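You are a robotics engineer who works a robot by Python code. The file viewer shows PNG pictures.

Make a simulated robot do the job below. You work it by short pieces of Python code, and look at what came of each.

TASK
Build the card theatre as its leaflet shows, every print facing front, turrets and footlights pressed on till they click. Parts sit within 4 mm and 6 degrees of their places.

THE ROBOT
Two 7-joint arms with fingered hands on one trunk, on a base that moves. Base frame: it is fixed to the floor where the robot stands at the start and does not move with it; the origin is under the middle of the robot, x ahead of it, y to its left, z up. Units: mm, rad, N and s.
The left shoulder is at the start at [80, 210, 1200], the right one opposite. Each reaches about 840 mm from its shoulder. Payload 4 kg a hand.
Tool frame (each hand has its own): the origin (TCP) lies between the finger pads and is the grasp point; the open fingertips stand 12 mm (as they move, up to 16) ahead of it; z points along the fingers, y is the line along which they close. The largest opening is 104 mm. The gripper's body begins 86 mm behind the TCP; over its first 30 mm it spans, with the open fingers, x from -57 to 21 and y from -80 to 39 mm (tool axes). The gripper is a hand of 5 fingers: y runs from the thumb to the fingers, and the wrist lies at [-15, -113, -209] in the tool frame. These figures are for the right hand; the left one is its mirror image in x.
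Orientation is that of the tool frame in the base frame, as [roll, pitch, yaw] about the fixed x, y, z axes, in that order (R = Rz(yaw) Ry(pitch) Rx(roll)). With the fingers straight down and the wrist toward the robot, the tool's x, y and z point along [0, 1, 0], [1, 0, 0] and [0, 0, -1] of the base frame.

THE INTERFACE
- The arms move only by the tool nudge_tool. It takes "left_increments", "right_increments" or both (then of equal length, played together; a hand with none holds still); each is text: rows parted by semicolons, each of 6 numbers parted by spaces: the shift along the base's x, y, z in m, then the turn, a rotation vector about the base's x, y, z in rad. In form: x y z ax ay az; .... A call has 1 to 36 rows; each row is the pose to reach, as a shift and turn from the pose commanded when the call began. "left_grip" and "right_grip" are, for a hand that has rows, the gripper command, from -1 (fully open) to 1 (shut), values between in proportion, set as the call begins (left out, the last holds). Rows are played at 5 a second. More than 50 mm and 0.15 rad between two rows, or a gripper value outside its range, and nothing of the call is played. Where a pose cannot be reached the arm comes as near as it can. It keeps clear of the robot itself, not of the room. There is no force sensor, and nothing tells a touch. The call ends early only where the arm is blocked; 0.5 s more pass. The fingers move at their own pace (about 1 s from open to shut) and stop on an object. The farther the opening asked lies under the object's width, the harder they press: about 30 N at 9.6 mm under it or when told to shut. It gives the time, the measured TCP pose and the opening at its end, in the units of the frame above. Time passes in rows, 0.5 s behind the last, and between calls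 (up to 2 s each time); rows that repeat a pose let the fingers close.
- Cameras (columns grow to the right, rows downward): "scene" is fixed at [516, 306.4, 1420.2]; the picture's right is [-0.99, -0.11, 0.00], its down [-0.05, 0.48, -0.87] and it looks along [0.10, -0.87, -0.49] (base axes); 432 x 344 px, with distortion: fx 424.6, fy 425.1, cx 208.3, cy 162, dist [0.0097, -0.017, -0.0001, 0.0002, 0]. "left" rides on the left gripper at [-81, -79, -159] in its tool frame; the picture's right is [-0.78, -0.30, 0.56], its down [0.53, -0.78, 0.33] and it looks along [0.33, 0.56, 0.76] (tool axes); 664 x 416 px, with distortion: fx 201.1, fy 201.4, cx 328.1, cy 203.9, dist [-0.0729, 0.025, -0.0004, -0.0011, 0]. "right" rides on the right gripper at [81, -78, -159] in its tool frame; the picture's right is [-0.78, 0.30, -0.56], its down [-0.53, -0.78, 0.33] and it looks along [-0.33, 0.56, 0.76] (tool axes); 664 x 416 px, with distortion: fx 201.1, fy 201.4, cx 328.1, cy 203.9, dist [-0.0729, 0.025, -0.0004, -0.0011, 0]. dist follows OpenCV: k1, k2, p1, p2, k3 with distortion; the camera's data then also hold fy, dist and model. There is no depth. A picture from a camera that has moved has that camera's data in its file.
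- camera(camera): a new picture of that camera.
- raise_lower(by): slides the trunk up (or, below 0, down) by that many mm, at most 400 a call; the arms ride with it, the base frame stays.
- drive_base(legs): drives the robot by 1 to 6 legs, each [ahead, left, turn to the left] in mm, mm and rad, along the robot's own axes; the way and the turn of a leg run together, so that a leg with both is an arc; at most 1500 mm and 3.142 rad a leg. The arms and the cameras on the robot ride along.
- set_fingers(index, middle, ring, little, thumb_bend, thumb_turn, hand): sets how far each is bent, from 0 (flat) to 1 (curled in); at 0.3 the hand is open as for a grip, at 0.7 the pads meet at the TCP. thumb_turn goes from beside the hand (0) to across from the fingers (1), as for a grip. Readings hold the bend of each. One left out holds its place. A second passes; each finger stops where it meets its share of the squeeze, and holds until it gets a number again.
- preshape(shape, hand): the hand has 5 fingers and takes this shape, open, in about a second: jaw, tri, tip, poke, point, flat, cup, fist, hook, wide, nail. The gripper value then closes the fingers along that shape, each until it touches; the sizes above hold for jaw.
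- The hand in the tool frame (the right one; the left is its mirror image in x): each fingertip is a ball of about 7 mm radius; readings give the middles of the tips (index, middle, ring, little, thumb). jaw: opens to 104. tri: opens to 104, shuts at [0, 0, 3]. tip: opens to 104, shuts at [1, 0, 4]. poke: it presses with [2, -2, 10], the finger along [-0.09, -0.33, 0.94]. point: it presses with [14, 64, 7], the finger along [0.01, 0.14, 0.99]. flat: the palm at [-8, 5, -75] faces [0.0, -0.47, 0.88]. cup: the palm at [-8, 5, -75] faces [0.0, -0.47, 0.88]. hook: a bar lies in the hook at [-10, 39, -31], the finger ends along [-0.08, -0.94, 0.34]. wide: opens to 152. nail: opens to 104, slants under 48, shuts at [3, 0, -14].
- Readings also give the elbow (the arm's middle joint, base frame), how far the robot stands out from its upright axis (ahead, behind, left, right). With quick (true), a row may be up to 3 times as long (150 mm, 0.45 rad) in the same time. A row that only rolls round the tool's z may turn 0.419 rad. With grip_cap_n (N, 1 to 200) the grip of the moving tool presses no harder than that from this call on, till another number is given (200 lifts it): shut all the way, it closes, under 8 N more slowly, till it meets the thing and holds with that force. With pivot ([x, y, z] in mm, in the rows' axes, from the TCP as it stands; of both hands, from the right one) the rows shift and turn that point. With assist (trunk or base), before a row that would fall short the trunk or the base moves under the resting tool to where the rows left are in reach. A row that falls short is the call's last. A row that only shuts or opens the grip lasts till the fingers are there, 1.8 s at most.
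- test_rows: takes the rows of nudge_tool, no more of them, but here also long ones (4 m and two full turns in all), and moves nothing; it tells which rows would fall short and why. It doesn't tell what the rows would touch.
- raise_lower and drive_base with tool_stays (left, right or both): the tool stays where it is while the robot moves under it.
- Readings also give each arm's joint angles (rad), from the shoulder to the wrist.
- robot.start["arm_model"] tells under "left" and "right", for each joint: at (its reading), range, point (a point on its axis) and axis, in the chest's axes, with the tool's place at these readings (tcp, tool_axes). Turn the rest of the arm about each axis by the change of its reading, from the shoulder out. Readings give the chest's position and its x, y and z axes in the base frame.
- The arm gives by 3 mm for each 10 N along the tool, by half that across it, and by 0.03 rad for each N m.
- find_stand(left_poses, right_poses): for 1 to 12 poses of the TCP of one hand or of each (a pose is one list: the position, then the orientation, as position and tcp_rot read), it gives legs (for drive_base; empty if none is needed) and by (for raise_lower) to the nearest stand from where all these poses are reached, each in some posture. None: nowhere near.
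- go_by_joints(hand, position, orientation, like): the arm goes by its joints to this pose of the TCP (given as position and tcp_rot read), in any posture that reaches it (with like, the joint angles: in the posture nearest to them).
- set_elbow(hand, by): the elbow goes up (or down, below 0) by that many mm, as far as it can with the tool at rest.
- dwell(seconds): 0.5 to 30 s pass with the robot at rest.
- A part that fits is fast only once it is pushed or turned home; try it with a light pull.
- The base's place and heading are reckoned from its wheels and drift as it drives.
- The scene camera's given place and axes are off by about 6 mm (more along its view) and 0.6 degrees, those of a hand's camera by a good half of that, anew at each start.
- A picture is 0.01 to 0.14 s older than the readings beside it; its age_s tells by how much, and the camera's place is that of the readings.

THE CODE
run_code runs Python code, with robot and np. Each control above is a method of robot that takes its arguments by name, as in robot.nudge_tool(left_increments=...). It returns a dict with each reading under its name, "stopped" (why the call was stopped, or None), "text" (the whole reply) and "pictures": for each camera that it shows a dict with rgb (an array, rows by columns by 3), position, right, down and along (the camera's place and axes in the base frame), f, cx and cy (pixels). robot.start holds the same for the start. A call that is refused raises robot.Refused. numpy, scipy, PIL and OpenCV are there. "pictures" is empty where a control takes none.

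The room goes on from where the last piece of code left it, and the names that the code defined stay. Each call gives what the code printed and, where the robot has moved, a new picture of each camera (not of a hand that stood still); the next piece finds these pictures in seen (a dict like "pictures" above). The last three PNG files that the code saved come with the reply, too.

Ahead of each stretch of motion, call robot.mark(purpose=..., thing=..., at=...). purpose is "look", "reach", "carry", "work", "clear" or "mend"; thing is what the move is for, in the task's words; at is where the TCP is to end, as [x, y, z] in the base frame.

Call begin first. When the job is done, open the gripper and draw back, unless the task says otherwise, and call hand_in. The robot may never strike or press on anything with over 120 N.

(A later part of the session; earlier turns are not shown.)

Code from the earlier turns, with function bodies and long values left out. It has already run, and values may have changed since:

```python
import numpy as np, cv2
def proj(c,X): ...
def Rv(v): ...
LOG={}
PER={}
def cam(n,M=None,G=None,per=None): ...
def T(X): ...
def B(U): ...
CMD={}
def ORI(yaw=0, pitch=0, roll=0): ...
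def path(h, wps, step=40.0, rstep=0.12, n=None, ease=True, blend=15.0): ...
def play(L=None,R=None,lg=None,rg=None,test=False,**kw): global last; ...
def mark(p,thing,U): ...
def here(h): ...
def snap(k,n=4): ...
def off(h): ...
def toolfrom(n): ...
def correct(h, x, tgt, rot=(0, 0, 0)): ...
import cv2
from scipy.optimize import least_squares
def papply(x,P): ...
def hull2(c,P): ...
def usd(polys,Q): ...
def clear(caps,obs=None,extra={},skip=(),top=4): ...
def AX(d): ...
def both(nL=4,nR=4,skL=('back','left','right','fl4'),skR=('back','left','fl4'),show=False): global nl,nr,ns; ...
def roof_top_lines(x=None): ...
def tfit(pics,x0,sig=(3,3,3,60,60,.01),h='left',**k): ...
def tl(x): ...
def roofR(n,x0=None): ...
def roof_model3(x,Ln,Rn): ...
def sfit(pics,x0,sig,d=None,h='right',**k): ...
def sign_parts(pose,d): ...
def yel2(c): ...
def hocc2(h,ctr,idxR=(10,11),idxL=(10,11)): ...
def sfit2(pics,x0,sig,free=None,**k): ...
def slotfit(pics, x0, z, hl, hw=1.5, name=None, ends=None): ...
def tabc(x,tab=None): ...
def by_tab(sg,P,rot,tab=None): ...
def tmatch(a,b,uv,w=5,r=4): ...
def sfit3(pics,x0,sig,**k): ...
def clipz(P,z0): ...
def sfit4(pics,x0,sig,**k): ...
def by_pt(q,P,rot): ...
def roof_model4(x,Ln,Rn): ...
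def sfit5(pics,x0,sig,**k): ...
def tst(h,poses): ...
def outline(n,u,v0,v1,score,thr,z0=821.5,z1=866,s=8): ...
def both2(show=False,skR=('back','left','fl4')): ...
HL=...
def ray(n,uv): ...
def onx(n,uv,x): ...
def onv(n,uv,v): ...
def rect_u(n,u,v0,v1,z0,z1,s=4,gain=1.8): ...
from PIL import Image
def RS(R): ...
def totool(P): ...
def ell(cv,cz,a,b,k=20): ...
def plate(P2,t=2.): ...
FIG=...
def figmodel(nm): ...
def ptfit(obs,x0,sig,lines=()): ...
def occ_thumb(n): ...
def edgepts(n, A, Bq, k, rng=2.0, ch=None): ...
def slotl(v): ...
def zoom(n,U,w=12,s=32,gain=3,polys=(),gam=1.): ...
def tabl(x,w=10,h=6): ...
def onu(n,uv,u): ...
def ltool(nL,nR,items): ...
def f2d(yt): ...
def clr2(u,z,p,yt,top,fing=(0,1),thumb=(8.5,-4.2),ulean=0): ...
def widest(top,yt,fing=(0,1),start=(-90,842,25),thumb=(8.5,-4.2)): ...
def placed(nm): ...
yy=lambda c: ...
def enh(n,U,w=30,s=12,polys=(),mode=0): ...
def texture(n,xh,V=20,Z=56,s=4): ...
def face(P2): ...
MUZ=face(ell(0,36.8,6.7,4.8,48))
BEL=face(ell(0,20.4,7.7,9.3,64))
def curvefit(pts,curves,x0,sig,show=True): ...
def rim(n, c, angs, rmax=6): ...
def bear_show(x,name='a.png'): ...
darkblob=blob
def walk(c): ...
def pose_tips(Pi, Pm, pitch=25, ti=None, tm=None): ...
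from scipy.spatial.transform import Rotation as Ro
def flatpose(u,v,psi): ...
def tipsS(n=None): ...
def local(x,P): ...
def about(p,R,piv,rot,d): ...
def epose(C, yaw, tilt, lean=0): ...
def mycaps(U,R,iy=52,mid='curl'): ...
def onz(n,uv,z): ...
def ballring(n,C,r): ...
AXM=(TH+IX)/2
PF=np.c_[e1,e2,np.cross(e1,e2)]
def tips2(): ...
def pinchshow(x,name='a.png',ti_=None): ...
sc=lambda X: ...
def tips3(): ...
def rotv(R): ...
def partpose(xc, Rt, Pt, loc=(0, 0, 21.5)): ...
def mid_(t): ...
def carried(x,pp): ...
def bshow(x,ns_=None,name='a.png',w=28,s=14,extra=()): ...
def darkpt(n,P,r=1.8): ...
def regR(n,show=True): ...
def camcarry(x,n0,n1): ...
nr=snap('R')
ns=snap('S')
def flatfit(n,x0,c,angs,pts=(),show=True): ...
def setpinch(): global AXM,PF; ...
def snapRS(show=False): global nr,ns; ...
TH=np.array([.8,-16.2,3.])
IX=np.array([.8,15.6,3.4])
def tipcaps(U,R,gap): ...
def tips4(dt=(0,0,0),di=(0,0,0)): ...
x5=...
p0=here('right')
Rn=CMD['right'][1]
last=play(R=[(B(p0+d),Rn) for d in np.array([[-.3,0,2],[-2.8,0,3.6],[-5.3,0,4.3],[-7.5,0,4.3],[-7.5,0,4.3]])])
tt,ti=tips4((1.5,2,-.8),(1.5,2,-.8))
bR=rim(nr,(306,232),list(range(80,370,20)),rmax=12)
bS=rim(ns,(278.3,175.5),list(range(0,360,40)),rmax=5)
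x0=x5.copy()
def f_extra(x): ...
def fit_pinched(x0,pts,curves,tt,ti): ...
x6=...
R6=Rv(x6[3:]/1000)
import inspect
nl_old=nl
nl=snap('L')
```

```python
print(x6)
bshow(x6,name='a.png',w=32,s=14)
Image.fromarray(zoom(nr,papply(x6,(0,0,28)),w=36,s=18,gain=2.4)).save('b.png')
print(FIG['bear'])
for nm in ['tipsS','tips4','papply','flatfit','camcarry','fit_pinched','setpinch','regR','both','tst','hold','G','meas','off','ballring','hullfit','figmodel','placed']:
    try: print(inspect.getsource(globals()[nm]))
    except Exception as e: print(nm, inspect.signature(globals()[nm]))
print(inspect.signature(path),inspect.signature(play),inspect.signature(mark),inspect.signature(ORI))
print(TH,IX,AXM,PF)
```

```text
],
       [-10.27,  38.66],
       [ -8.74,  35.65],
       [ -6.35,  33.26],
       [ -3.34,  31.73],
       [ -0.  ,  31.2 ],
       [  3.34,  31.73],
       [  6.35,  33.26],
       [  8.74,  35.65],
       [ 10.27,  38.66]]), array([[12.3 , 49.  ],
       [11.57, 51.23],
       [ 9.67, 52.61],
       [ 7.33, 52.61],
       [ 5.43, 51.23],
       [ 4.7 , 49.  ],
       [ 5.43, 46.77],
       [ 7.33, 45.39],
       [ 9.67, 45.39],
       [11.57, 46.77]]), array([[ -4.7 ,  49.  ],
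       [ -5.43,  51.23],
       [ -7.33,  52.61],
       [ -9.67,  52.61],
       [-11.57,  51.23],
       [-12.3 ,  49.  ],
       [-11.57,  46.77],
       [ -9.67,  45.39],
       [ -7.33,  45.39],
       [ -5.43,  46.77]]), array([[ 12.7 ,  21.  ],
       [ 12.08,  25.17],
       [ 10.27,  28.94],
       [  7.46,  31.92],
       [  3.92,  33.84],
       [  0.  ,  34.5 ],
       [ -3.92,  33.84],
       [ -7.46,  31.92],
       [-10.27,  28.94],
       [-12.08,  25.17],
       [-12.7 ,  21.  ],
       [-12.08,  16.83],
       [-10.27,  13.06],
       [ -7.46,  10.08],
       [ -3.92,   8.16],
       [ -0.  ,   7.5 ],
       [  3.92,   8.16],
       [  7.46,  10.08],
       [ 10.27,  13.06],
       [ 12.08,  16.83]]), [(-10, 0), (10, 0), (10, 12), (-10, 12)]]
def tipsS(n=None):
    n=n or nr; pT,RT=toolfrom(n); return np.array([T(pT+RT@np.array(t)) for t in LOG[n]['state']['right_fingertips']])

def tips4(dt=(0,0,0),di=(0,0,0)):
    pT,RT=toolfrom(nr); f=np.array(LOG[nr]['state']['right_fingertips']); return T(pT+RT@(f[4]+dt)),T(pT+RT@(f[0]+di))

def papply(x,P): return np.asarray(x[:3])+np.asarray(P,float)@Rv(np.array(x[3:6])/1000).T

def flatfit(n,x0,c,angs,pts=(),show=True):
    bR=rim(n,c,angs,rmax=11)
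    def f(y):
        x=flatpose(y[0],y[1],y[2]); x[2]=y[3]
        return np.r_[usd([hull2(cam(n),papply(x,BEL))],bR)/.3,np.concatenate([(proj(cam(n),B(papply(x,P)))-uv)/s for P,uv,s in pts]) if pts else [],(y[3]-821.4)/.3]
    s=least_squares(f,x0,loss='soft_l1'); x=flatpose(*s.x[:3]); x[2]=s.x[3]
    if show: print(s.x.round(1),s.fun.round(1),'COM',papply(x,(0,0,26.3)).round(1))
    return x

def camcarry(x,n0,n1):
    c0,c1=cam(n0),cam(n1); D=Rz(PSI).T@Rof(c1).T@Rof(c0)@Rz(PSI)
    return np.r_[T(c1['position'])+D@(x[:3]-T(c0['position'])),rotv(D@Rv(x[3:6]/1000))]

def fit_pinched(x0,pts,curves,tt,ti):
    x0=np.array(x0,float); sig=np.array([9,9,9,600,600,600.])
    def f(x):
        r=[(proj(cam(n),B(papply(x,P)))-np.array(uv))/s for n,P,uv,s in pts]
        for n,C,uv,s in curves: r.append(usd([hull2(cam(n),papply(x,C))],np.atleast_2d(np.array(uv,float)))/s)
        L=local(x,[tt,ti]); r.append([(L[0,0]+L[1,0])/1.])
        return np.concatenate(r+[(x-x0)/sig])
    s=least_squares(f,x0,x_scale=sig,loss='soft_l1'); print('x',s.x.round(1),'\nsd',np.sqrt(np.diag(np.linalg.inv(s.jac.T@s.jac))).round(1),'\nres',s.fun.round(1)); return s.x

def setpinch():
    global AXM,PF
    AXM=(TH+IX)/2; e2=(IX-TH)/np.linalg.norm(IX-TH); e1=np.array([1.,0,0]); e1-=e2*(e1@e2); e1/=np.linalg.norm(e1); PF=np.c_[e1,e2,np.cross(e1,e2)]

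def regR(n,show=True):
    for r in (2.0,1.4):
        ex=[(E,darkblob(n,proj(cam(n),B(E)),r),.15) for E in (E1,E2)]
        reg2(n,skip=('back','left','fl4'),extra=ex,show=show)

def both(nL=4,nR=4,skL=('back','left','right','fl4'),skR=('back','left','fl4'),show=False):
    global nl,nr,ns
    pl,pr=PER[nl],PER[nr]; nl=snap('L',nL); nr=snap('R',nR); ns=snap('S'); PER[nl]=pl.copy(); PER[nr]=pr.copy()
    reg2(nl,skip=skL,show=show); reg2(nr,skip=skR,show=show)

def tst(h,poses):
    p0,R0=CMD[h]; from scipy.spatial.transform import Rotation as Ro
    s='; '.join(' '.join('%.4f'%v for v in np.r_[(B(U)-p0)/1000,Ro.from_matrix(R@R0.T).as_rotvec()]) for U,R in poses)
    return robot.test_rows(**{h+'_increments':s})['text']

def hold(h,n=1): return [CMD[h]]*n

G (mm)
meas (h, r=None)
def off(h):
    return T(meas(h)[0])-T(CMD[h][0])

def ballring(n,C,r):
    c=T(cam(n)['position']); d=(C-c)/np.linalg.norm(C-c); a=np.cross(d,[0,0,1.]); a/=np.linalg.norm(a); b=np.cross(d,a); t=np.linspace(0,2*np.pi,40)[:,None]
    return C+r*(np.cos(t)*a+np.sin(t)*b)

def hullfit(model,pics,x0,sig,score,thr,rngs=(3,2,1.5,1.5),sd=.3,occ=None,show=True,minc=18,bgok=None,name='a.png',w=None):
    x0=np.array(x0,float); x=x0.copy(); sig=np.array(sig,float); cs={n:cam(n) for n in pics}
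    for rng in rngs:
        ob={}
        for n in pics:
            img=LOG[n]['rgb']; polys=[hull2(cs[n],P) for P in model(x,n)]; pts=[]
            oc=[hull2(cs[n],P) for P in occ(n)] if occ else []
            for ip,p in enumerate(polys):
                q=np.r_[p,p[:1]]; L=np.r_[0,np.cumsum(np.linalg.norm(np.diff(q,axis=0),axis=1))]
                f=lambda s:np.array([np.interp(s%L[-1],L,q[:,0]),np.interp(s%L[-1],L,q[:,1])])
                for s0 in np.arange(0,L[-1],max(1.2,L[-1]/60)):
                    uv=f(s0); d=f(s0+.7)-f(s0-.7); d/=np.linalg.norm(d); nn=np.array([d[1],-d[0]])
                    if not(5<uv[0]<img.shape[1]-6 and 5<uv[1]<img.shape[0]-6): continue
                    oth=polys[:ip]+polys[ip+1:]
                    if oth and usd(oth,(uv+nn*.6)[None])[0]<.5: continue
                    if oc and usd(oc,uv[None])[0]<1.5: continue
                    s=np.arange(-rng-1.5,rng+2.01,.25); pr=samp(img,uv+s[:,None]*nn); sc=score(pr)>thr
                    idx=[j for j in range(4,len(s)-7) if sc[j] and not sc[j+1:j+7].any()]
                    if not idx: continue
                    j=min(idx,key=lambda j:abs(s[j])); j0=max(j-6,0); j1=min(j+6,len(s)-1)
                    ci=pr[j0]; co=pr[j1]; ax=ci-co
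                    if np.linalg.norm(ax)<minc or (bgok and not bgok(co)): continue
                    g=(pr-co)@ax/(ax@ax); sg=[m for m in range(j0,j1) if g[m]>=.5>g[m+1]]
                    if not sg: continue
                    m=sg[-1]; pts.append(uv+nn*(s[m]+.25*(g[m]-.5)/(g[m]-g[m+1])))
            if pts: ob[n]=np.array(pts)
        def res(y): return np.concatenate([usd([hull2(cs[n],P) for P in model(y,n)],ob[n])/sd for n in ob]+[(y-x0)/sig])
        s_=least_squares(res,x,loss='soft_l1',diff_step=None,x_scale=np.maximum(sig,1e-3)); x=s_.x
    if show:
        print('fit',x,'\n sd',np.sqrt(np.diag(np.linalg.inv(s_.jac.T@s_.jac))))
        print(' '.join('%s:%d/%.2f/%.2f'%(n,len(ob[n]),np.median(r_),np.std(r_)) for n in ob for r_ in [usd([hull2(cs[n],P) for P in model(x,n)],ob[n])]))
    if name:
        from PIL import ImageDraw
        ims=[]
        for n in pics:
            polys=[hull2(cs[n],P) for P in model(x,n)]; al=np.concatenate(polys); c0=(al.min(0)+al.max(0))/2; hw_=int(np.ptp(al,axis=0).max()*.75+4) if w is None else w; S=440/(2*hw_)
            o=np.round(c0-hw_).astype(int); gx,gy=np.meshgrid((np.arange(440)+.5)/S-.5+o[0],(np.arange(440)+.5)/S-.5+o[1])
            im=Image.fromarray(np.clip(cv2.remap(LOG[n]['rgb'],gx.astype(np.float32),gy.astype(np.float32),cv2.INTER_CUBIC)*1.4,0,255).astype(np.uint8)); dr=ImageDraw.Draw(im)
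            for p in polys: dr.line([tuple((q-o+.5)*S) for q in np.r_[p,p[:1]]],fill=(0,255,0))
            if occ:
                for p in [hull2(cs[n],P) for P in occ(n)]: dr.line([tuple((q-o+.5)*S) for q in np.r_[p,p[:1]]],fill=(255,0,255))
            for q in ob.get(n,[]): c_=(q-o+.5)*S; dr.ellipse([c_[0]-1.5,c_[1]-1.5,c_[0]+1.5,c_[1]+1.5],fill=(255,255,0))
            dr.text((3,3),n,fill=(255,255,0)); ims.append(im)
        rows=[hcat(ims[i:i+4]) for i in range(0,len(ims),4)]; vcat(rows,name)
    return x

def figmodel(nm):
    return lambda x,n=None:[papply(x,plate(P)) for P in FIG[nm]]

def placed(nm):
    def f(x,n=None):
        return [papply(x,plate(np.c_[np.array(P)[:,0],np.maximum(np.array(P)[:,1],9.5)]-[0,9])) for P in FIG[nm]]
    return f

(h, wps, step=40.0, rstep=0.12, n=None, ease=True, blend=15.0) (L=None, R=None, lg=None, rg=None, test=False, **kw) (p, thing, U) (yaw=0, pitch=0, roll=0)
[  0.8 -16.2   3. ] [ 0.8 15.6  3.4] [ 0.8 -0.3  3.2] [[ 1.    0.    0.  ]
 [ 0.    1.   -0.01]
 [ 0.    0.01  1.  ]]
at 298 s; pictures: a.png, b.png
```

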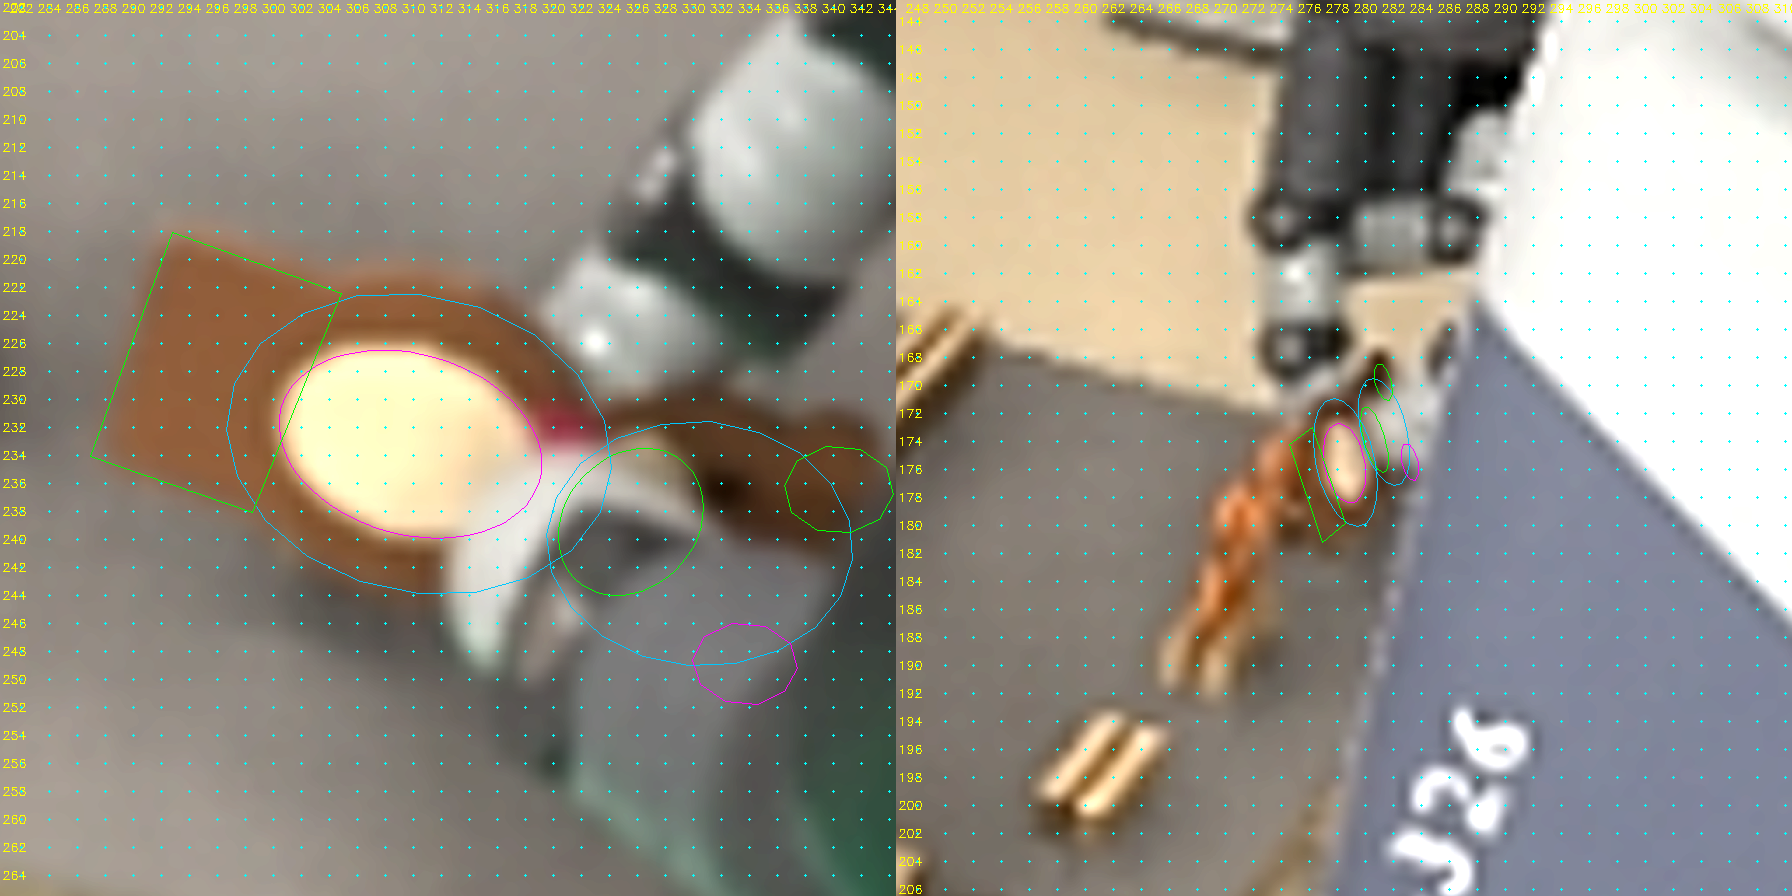

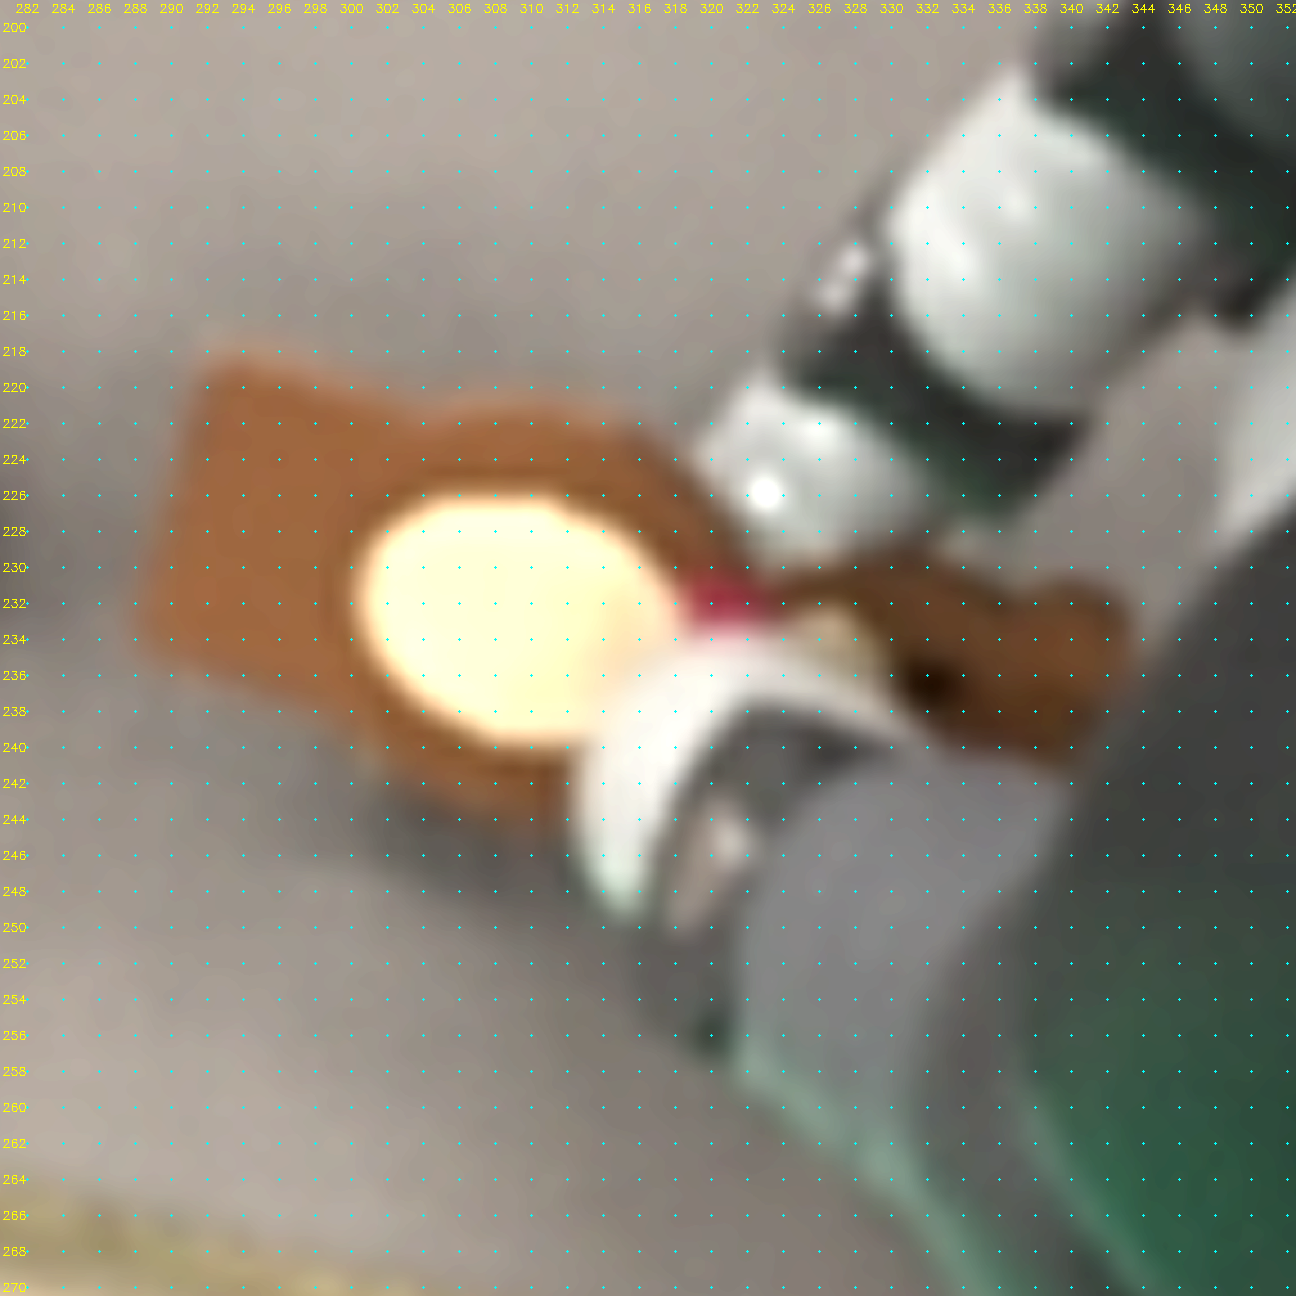

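```python
tt,ti=tips4((1.5,2,-.8),(1.5,2,-.8)); print(tt,ti)
bR=rim(nr,(309.5,233),np.arange(70,350,15),rmax=12)
print(bR.round(1))
pts=[(nr,(0,10,0),(292.6,217.6),.6),(nr,(0,-10,0),(288.0,234.6),.6),(nr,(0,8.5,49),(339.8,234.5),.7)]
x7=fit_pinched(x6,pts,[(nr,BEL,bR,.3)],tt,ti)
print(local(x7,[tt,ti]).round(1)); R7=Rv(x7[3:]/1000); print(R7.round(2))
print('low pts',[papply(x7,p).round(1) for p in [(0,-10,0),(0,-12.7,21),(0,-10.8,42),(0,-12.3,49),(0,10,0),(0,12.7,21)]])
bshow(x7,name='a.png',w=32,s=14)
print(BEL[:3],BEL.min(0),BEL.max(0),MUZ.min(0),MUZ.max(0))
```

```text
[-140.   -270.65  830.09] [-124.99 -270.48  827.24]
[[311.8 239.2]
 [310.1 239.7]
 [308.4 239.5]
 [306.8 238.9]
 [305.2 238.1]
 [303.7 237.1]
 [302.3 235.6]
 [301.1 233.7]
 [300.7 231.5]
 [301.3 229.2]
 [302.9 227.5]
 [304.9 226.4]
 [307.1 226.3]
 [308.9 226.3]
 [310.7 226.4]
 [312.2 227.1]
 [313.9 227.7]
 [315.5 228.8]
 [316.7 230.4]]
x [-132.2 -238.2  828.5 1594.2  385.  -423.4] 
sd [ 0.7  0.2  1.5 40.  26.4 35.7] 
res [-0.6  0.4  0.4 -0.6  0.9  0.3 -2.4 -0.3  0.3  0.2  0.2  0.1 -0.  -0.2 -0.6 -0.5 -0.1  0.4 -0.3 -0.2  0.5 -0.2  0.2 -0.2 -1.3 -0.2  0.1  0.  -0.4 -0.2 -0.1
 -0.1]
[[-7.4 -0.3 32.6]
 [ 7.1  4.5 32. ]]
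[[ 0.87  0.49 -0.04]
 [-0.01 -0.06 -1.  ]
 [-0.49  0.87 -0.05]]
low pts [array([-137. , -237.5,  819.8]), array([-139.2, -258.3,  816.3]), array([-139.1, -279.4,  816.9]), array([-140.1, -286.3,  815.2]), array([-127.3, -238.8,  837.2]), array([-126.8, -260. ,  838.4])]
[[-1.    7.7  20.4 ]
 [-1.    7.66 21.31]
 [-1.    7.55 22.21]] [-1.  -7.7 11.1] [-1.   7.7 29.7] [-1.  -6.7 32. ] [-1.   6.7 41.6]
at 298 s; pictures: a.png
```

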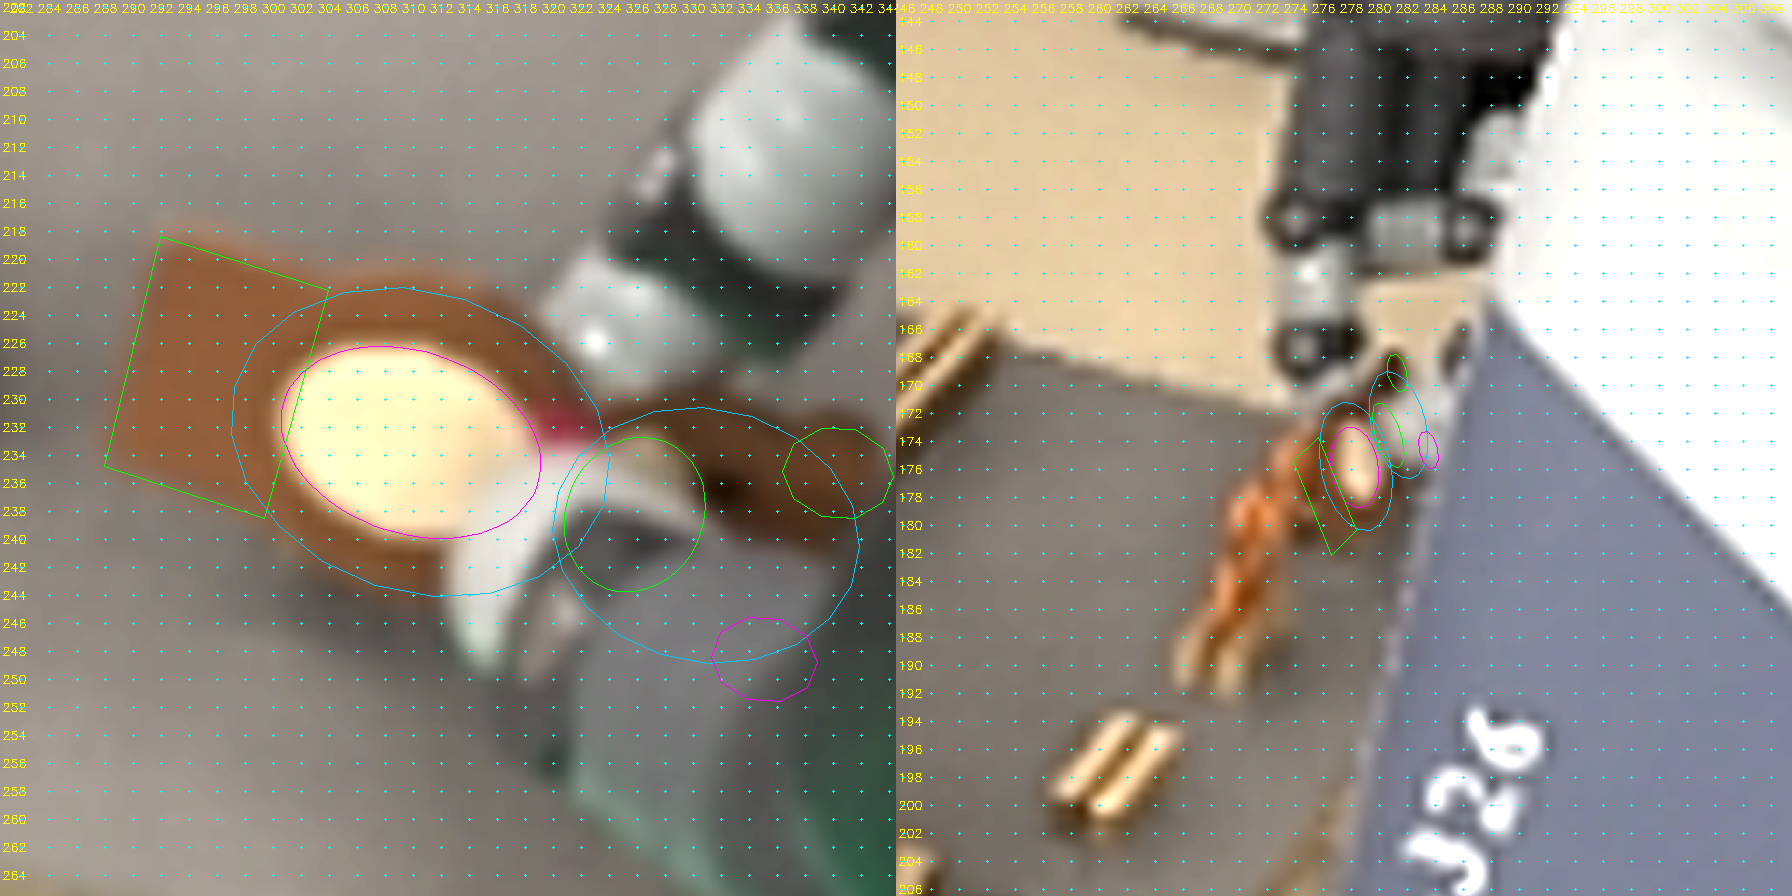

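```python
p=here('right'); Rc=CMD['right'][1]
mark('mend','bear figure',p+[-7,0,12])
L=[(B(p+np.array(d,float)),Rc) for d in [(-1.5,0,.8),(-3,0,1.6),(-4.5,0,2.6),(-6,0,4),(-7,0,7),(-7,0,12)]]
play(R=L)
print(last['right_fingertips'],last['right_finger_gap'],off('right'))
n0=nr; snapRS()
tt,ti=tips4((1.5,2,-.8),(1.5,2,-.8)); print(tt,ti)
x8=camcarry(x7,n0,nr)
bshow(x8,name='a.png',w=32,s=14)
```

```text
t 299.6 chest z 1289.0
right at [-147.97 -274.47  839.2 ] off [-2.13  0.5   0.69] rot off [-3.68  0.29  1.01] gap 5.0 q [-0.92 -0.92  0.82  1.8   1.32 -0.51 -0.16] elb [-554. -397. 1122.]
[[1.0, 6.9, 4.0], [-8.0, -2.4, -57.1], [-25.8, -3.4, -64.7], [-37.4, -4.4, -71.3], [1.5, -4.5, 0.7]] 5.0 [-2.13  0.5   0.69]
pic R136
pic S96
[-149.99 -271.6   840.48] [-138.5  -271.49  837.47]
at 300 s; pictures: scene, right, a.png
```

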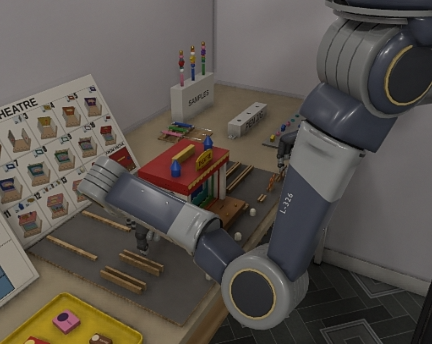

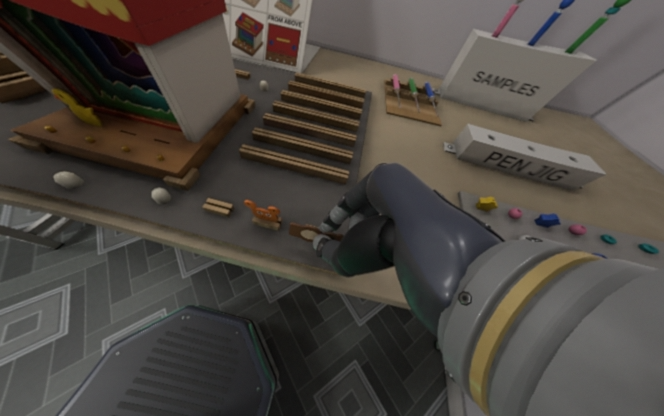

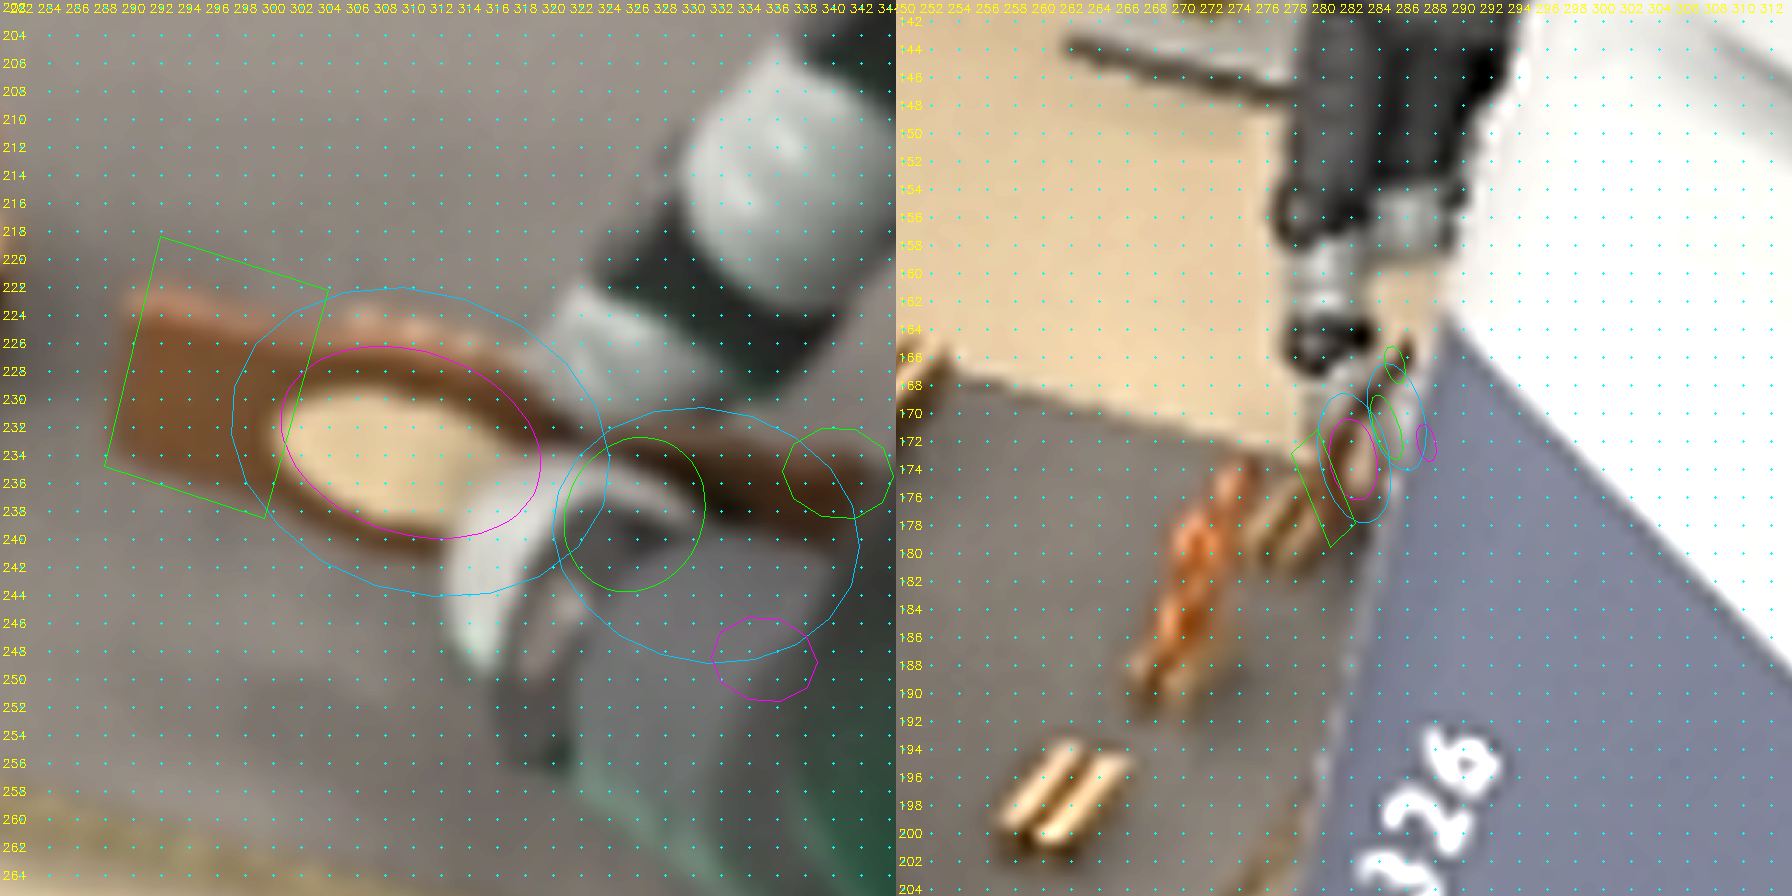

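```python
bR=rim(nr,(308,233.5),np.arange(80,340,15),rmax=11)
pts=[(nr,(-1,10,0),(289.2,224.2),.7),(nr,(-1,-10,0),(288.3,234.6),.6)]
x8=fit_pinched(x8,pts,[(nr,BEL,bR,.3)],tt,ti)
print(local(x8,[tt,ti]).round(1)); R8=Rv(x8[3:]/1000); print(R8.round(2))
print('pts',[papply(x8,p).round(1) for p in [(0,-10,0),(0,-12.7,21),(0,-10.8,42),(0,-12.3,49),(0,10,0),(0,12.7,21)]])
bshow(x8,name='a.png',w=32,s=14)
Image.fromarray(np.hstack([zoom(nr,papply(x8,(0,0,28)),w=32,s=14,gain=3),zoom(ns,papply(x8,(0,0,28)),w=16,s=28,gain=3)])).save('b.png')
pT,RT=toolfrom(nr); print(T(pT),RS(RT).round(2))
```

```text
x [-145.2 -238.8  839.7 1604.4  115.8  -67.5] 
sd [ 0.9  0.2  1.7 43.4 20.9 27. ] 
res [ 0.4 -0.7  0.5  0.2 -0.2  0.4  0.2  0.1 -0.2 -0.2 -0.  -0.4 -0.1 -0.1  0.1  0.5  0.6  0.1 -0.4 -0.6  0.1 -0.1  0.  -0.3 -0.   0.1  0.  -0.5  0.6]
[[-5.9  1.3 32.6]
 [ 5.9 -0.4 33. ]]
[[ 0.99  0.12  0.03]
 [ 0.03 -0.03 -1.  ]
 [-0.12  0.99 -0.04]]
pts [array([-146.4, -238.4,  829.8]), array([-146.1, -259.3,  826.4]), array([-145.3, -280.3,  827.5]), array([-145.3, -287.3,  825.7]), array([-144.1, -239.1,  849.7]), array([-143.2, -260.2,  851.6])]
[-147.7  -274.42  839.03] [[ 0.07  1.    0.05]
 [ 0.88 -0.09  0.46]
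 [ 0.46  0.01 -0.89]]
at 300 s; pictures: a.png, b.png
```

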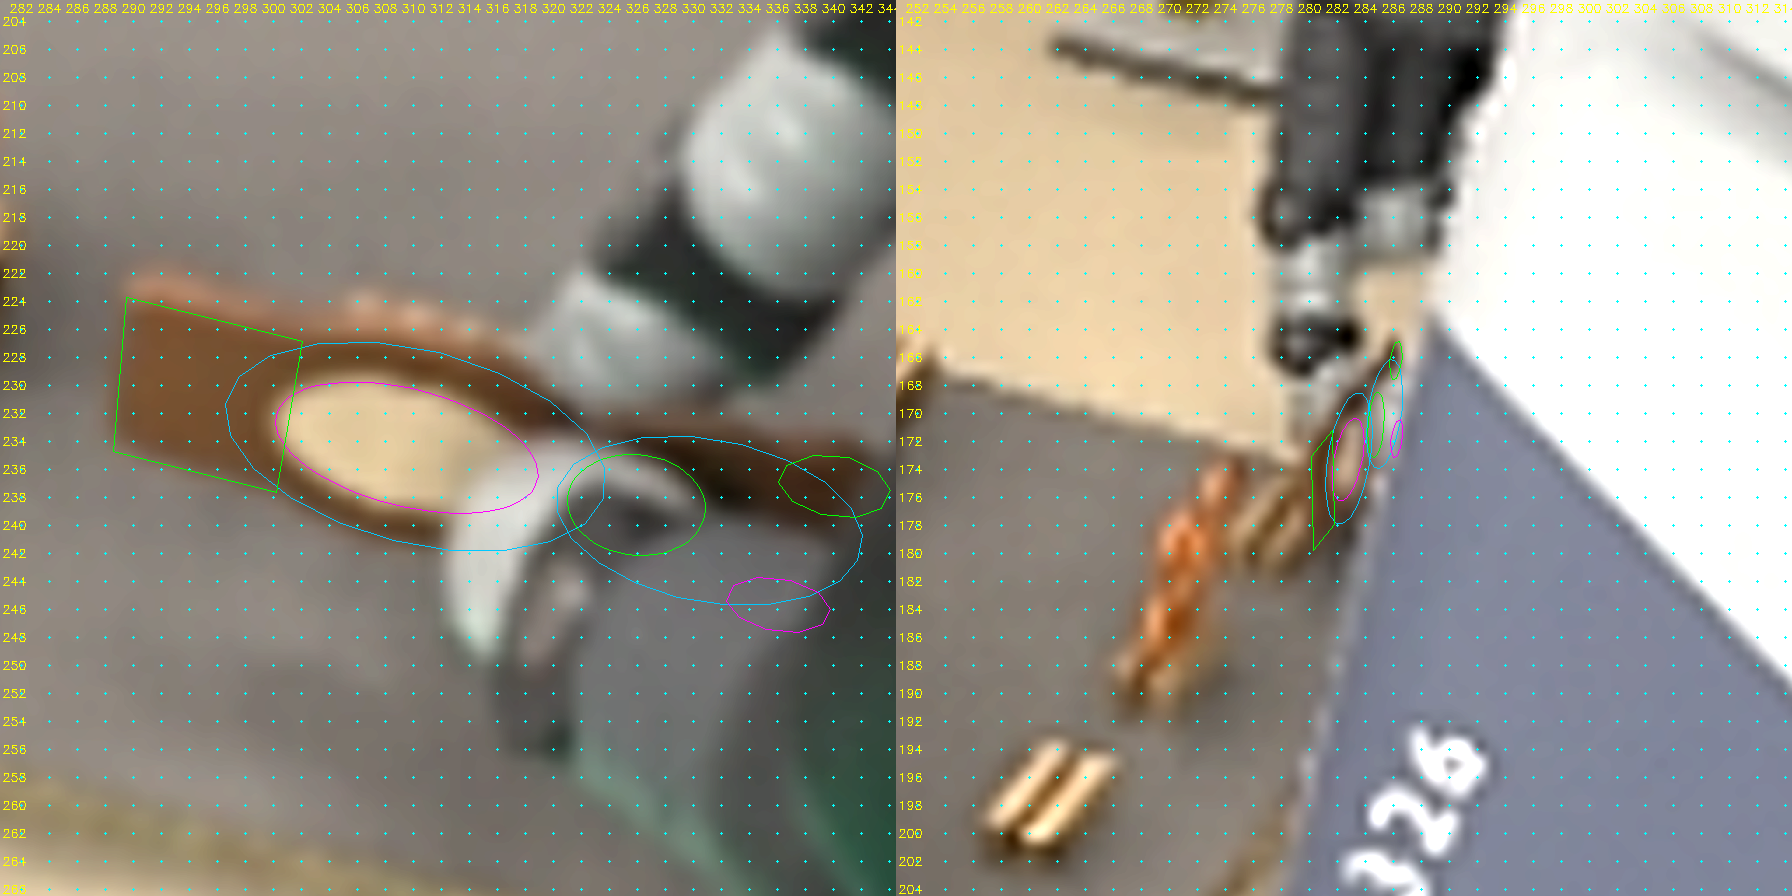

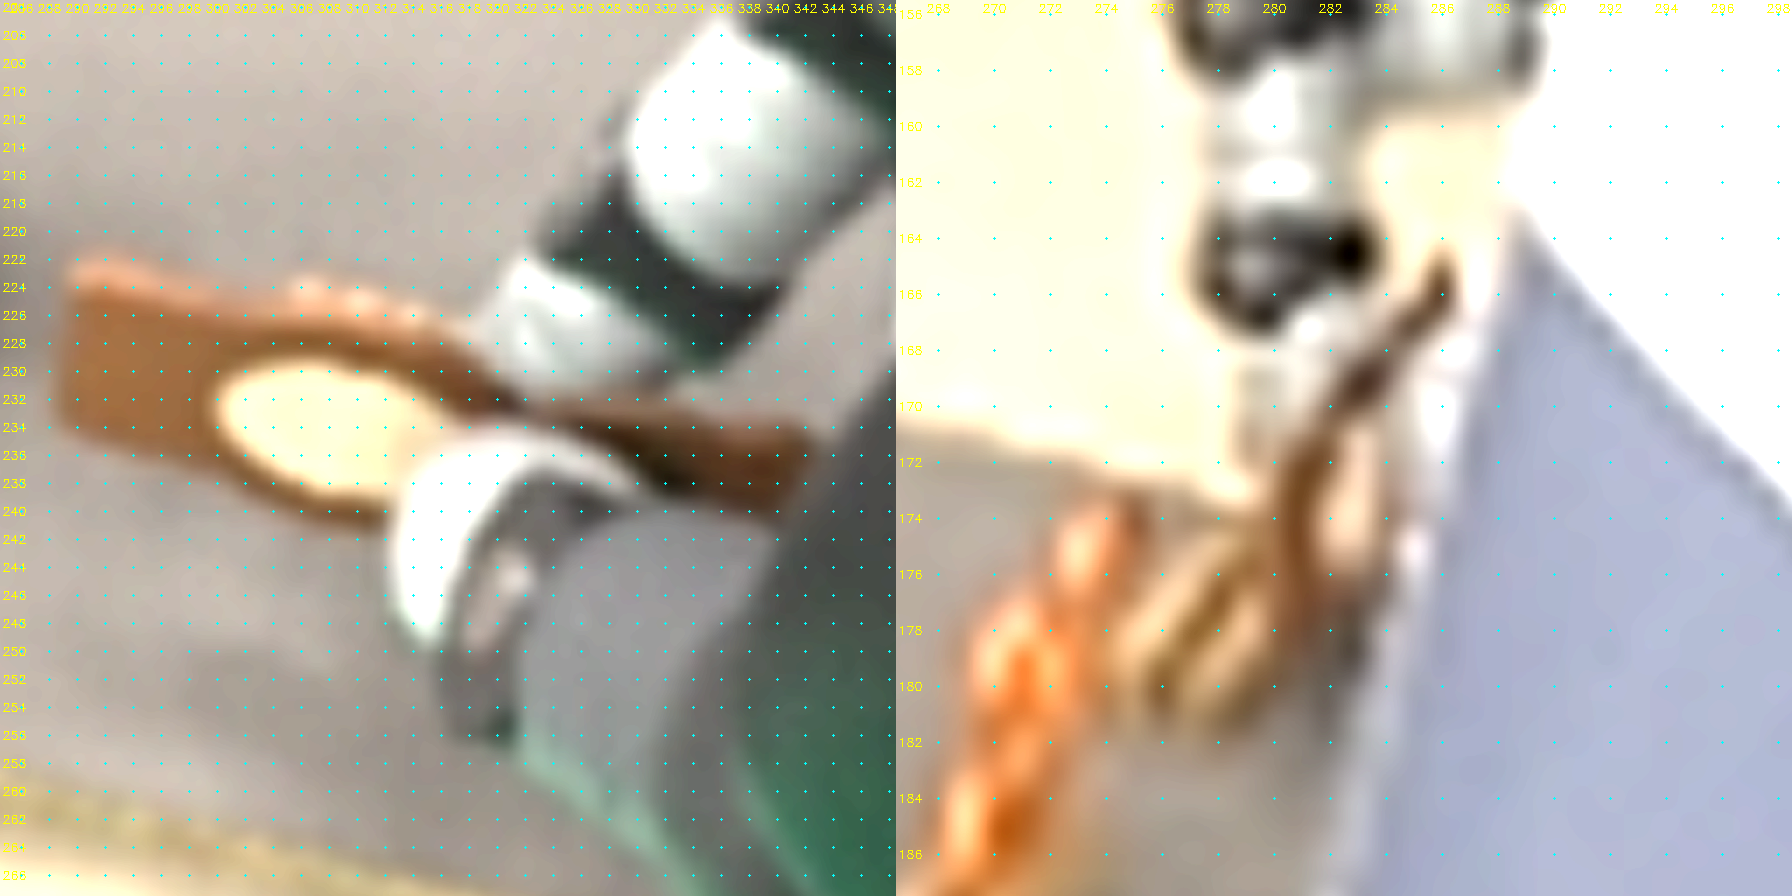

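```python
LP=np.array([0,0.4,32.8])
def bearpose(a,corner,lean=0):
    Rt=Rv(np.array([0,np.radians(lean),0]))@Rv(np.array([np.radians(a),0,0])); 
    return Rt,np.array(corner,float)+Rt@(LP-[0,-10,0])
for a in (20,26,32):
    Rt,Pt=bearpose(a,(-131.5,-276,823.5))
    pn,Rn=partpose(x8,Rt,Pt,LP); print(a,Pt.round(1),pn.round(1),RS(Rn).round(2).tolist())
    print(tst('right',[(pn,Rn)]))
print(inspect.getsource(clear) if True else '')
```

```text
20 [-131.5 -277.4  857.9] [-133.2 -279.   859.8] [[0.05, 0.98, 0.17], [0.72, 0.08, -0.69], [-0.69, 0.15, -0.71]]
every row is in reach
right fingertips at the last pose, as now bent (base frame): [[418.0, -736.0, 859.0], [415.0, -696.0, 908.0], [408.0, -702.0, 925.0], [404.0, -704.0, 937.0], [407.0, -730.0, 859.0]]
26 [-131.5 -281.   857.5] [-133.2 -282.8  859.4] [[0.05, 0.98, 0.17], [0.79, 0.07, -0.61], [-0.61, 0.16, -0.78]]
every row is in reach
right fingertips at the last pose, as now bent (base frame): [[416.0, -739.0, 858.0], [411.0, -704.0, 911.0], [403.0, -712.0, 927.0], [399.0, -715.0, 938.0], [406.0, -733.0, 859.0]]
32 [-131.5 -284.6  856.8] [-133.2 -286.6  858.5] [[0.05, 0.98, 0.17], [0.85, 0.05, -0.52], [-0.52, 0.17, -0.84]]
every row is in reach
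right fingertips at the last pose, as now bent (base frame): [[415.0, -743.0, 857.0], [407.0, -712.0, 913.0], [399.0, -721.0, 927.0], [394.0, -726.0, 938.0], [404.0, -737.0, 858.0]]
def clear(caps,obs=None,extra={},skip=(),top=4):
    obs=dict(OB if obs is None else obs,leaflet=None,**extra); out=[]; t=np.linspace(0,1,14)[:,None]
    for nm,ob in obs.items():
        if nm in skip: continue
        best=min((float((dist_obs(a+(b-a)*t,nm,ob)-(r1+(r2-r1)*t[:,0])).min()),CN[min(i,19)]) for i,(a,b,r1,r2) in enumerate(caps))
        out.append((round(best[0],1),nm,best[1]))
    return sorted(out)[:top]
at 300 s; pictures: scene
```

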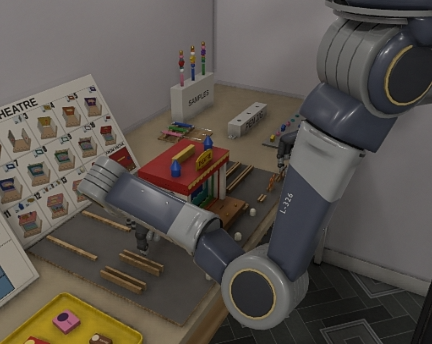

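```python
from scipy.spatial.transform import Slerp
def swing(xc,Rt,Pt,loc,n,zf=None,h='right'):
    # rows that turn the held part about its point loc to (Rt,Pt); zf shapes the rise
    R0=Rv(xc[3:]/1000); P0=papply(xc,loc); w=Ro.from_matrix(Rt@R0.T).as_rotvec(); out=[]
    for k in range(1,n+1):
        s=k/n; s=.5*s+.5*(3*s*s-2*s**3); P=P0+(np.array(Pt)-P0)*s
        if zf: P[2]=P0[2]+(Pt[2]-P0[2])*zf(s)
        Rk=Rv(w*s)@R0; pn,Rn=correct(h,xc,P-Rk@np.array(loc,float),rotv(Rk)); out.append((B(pn),Rn))
    return out
Rt,Pt=bearpose(23,(-132.2,-276,824.5))
L=swing(x8,Rt,Pt,LP,11,zf=lambda s:1-(1-s)**2.2)
mark('mend','bear figure',T(L[-1][0]))
play(R=L)
print(last['right_fingertips'],last['right_finger_gap'])
n0=nr; pr_=PER[nr].copy(); nr=snap('R'); ns=snap('S'); PER[nr]=pr_
x9=camcarry(x8,n0,nr); print(x9)
bshow(x9,name='a.png',w=32,s=14)
Image.fromarray(cv2.resize(LOG[nr]['rgb'],None,fx=2.5,fy=2.5,interpolation=cv2.INTER_CUBIC)).save('b.png')
```

```text
t 302.2 chest z 1289.4
right at [-134.42 -279.01  861.8 ] off [-0.54  1.89  1.17] rot off [ 0.24  2.79 -3.36] gap 4.1 q [-0.31 -0.56 -0.04  1.95 -1.08 -0.92  0.56] elb [-563. -267. 1048.]
[[0.6, 7.6, 3.8], [-8.0, -2.4, -57.1], [-25.8, -3.4, -64.7], [-37.4, -4.4, -71.3], [0.8, -4.4, 1.1]] 4.1
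pic R137
pic S97
[-131.67 -266.14  829.85  404.81    4.22   -2.28]
at 302 s; pictures: scene, right, a.png, b.png
```

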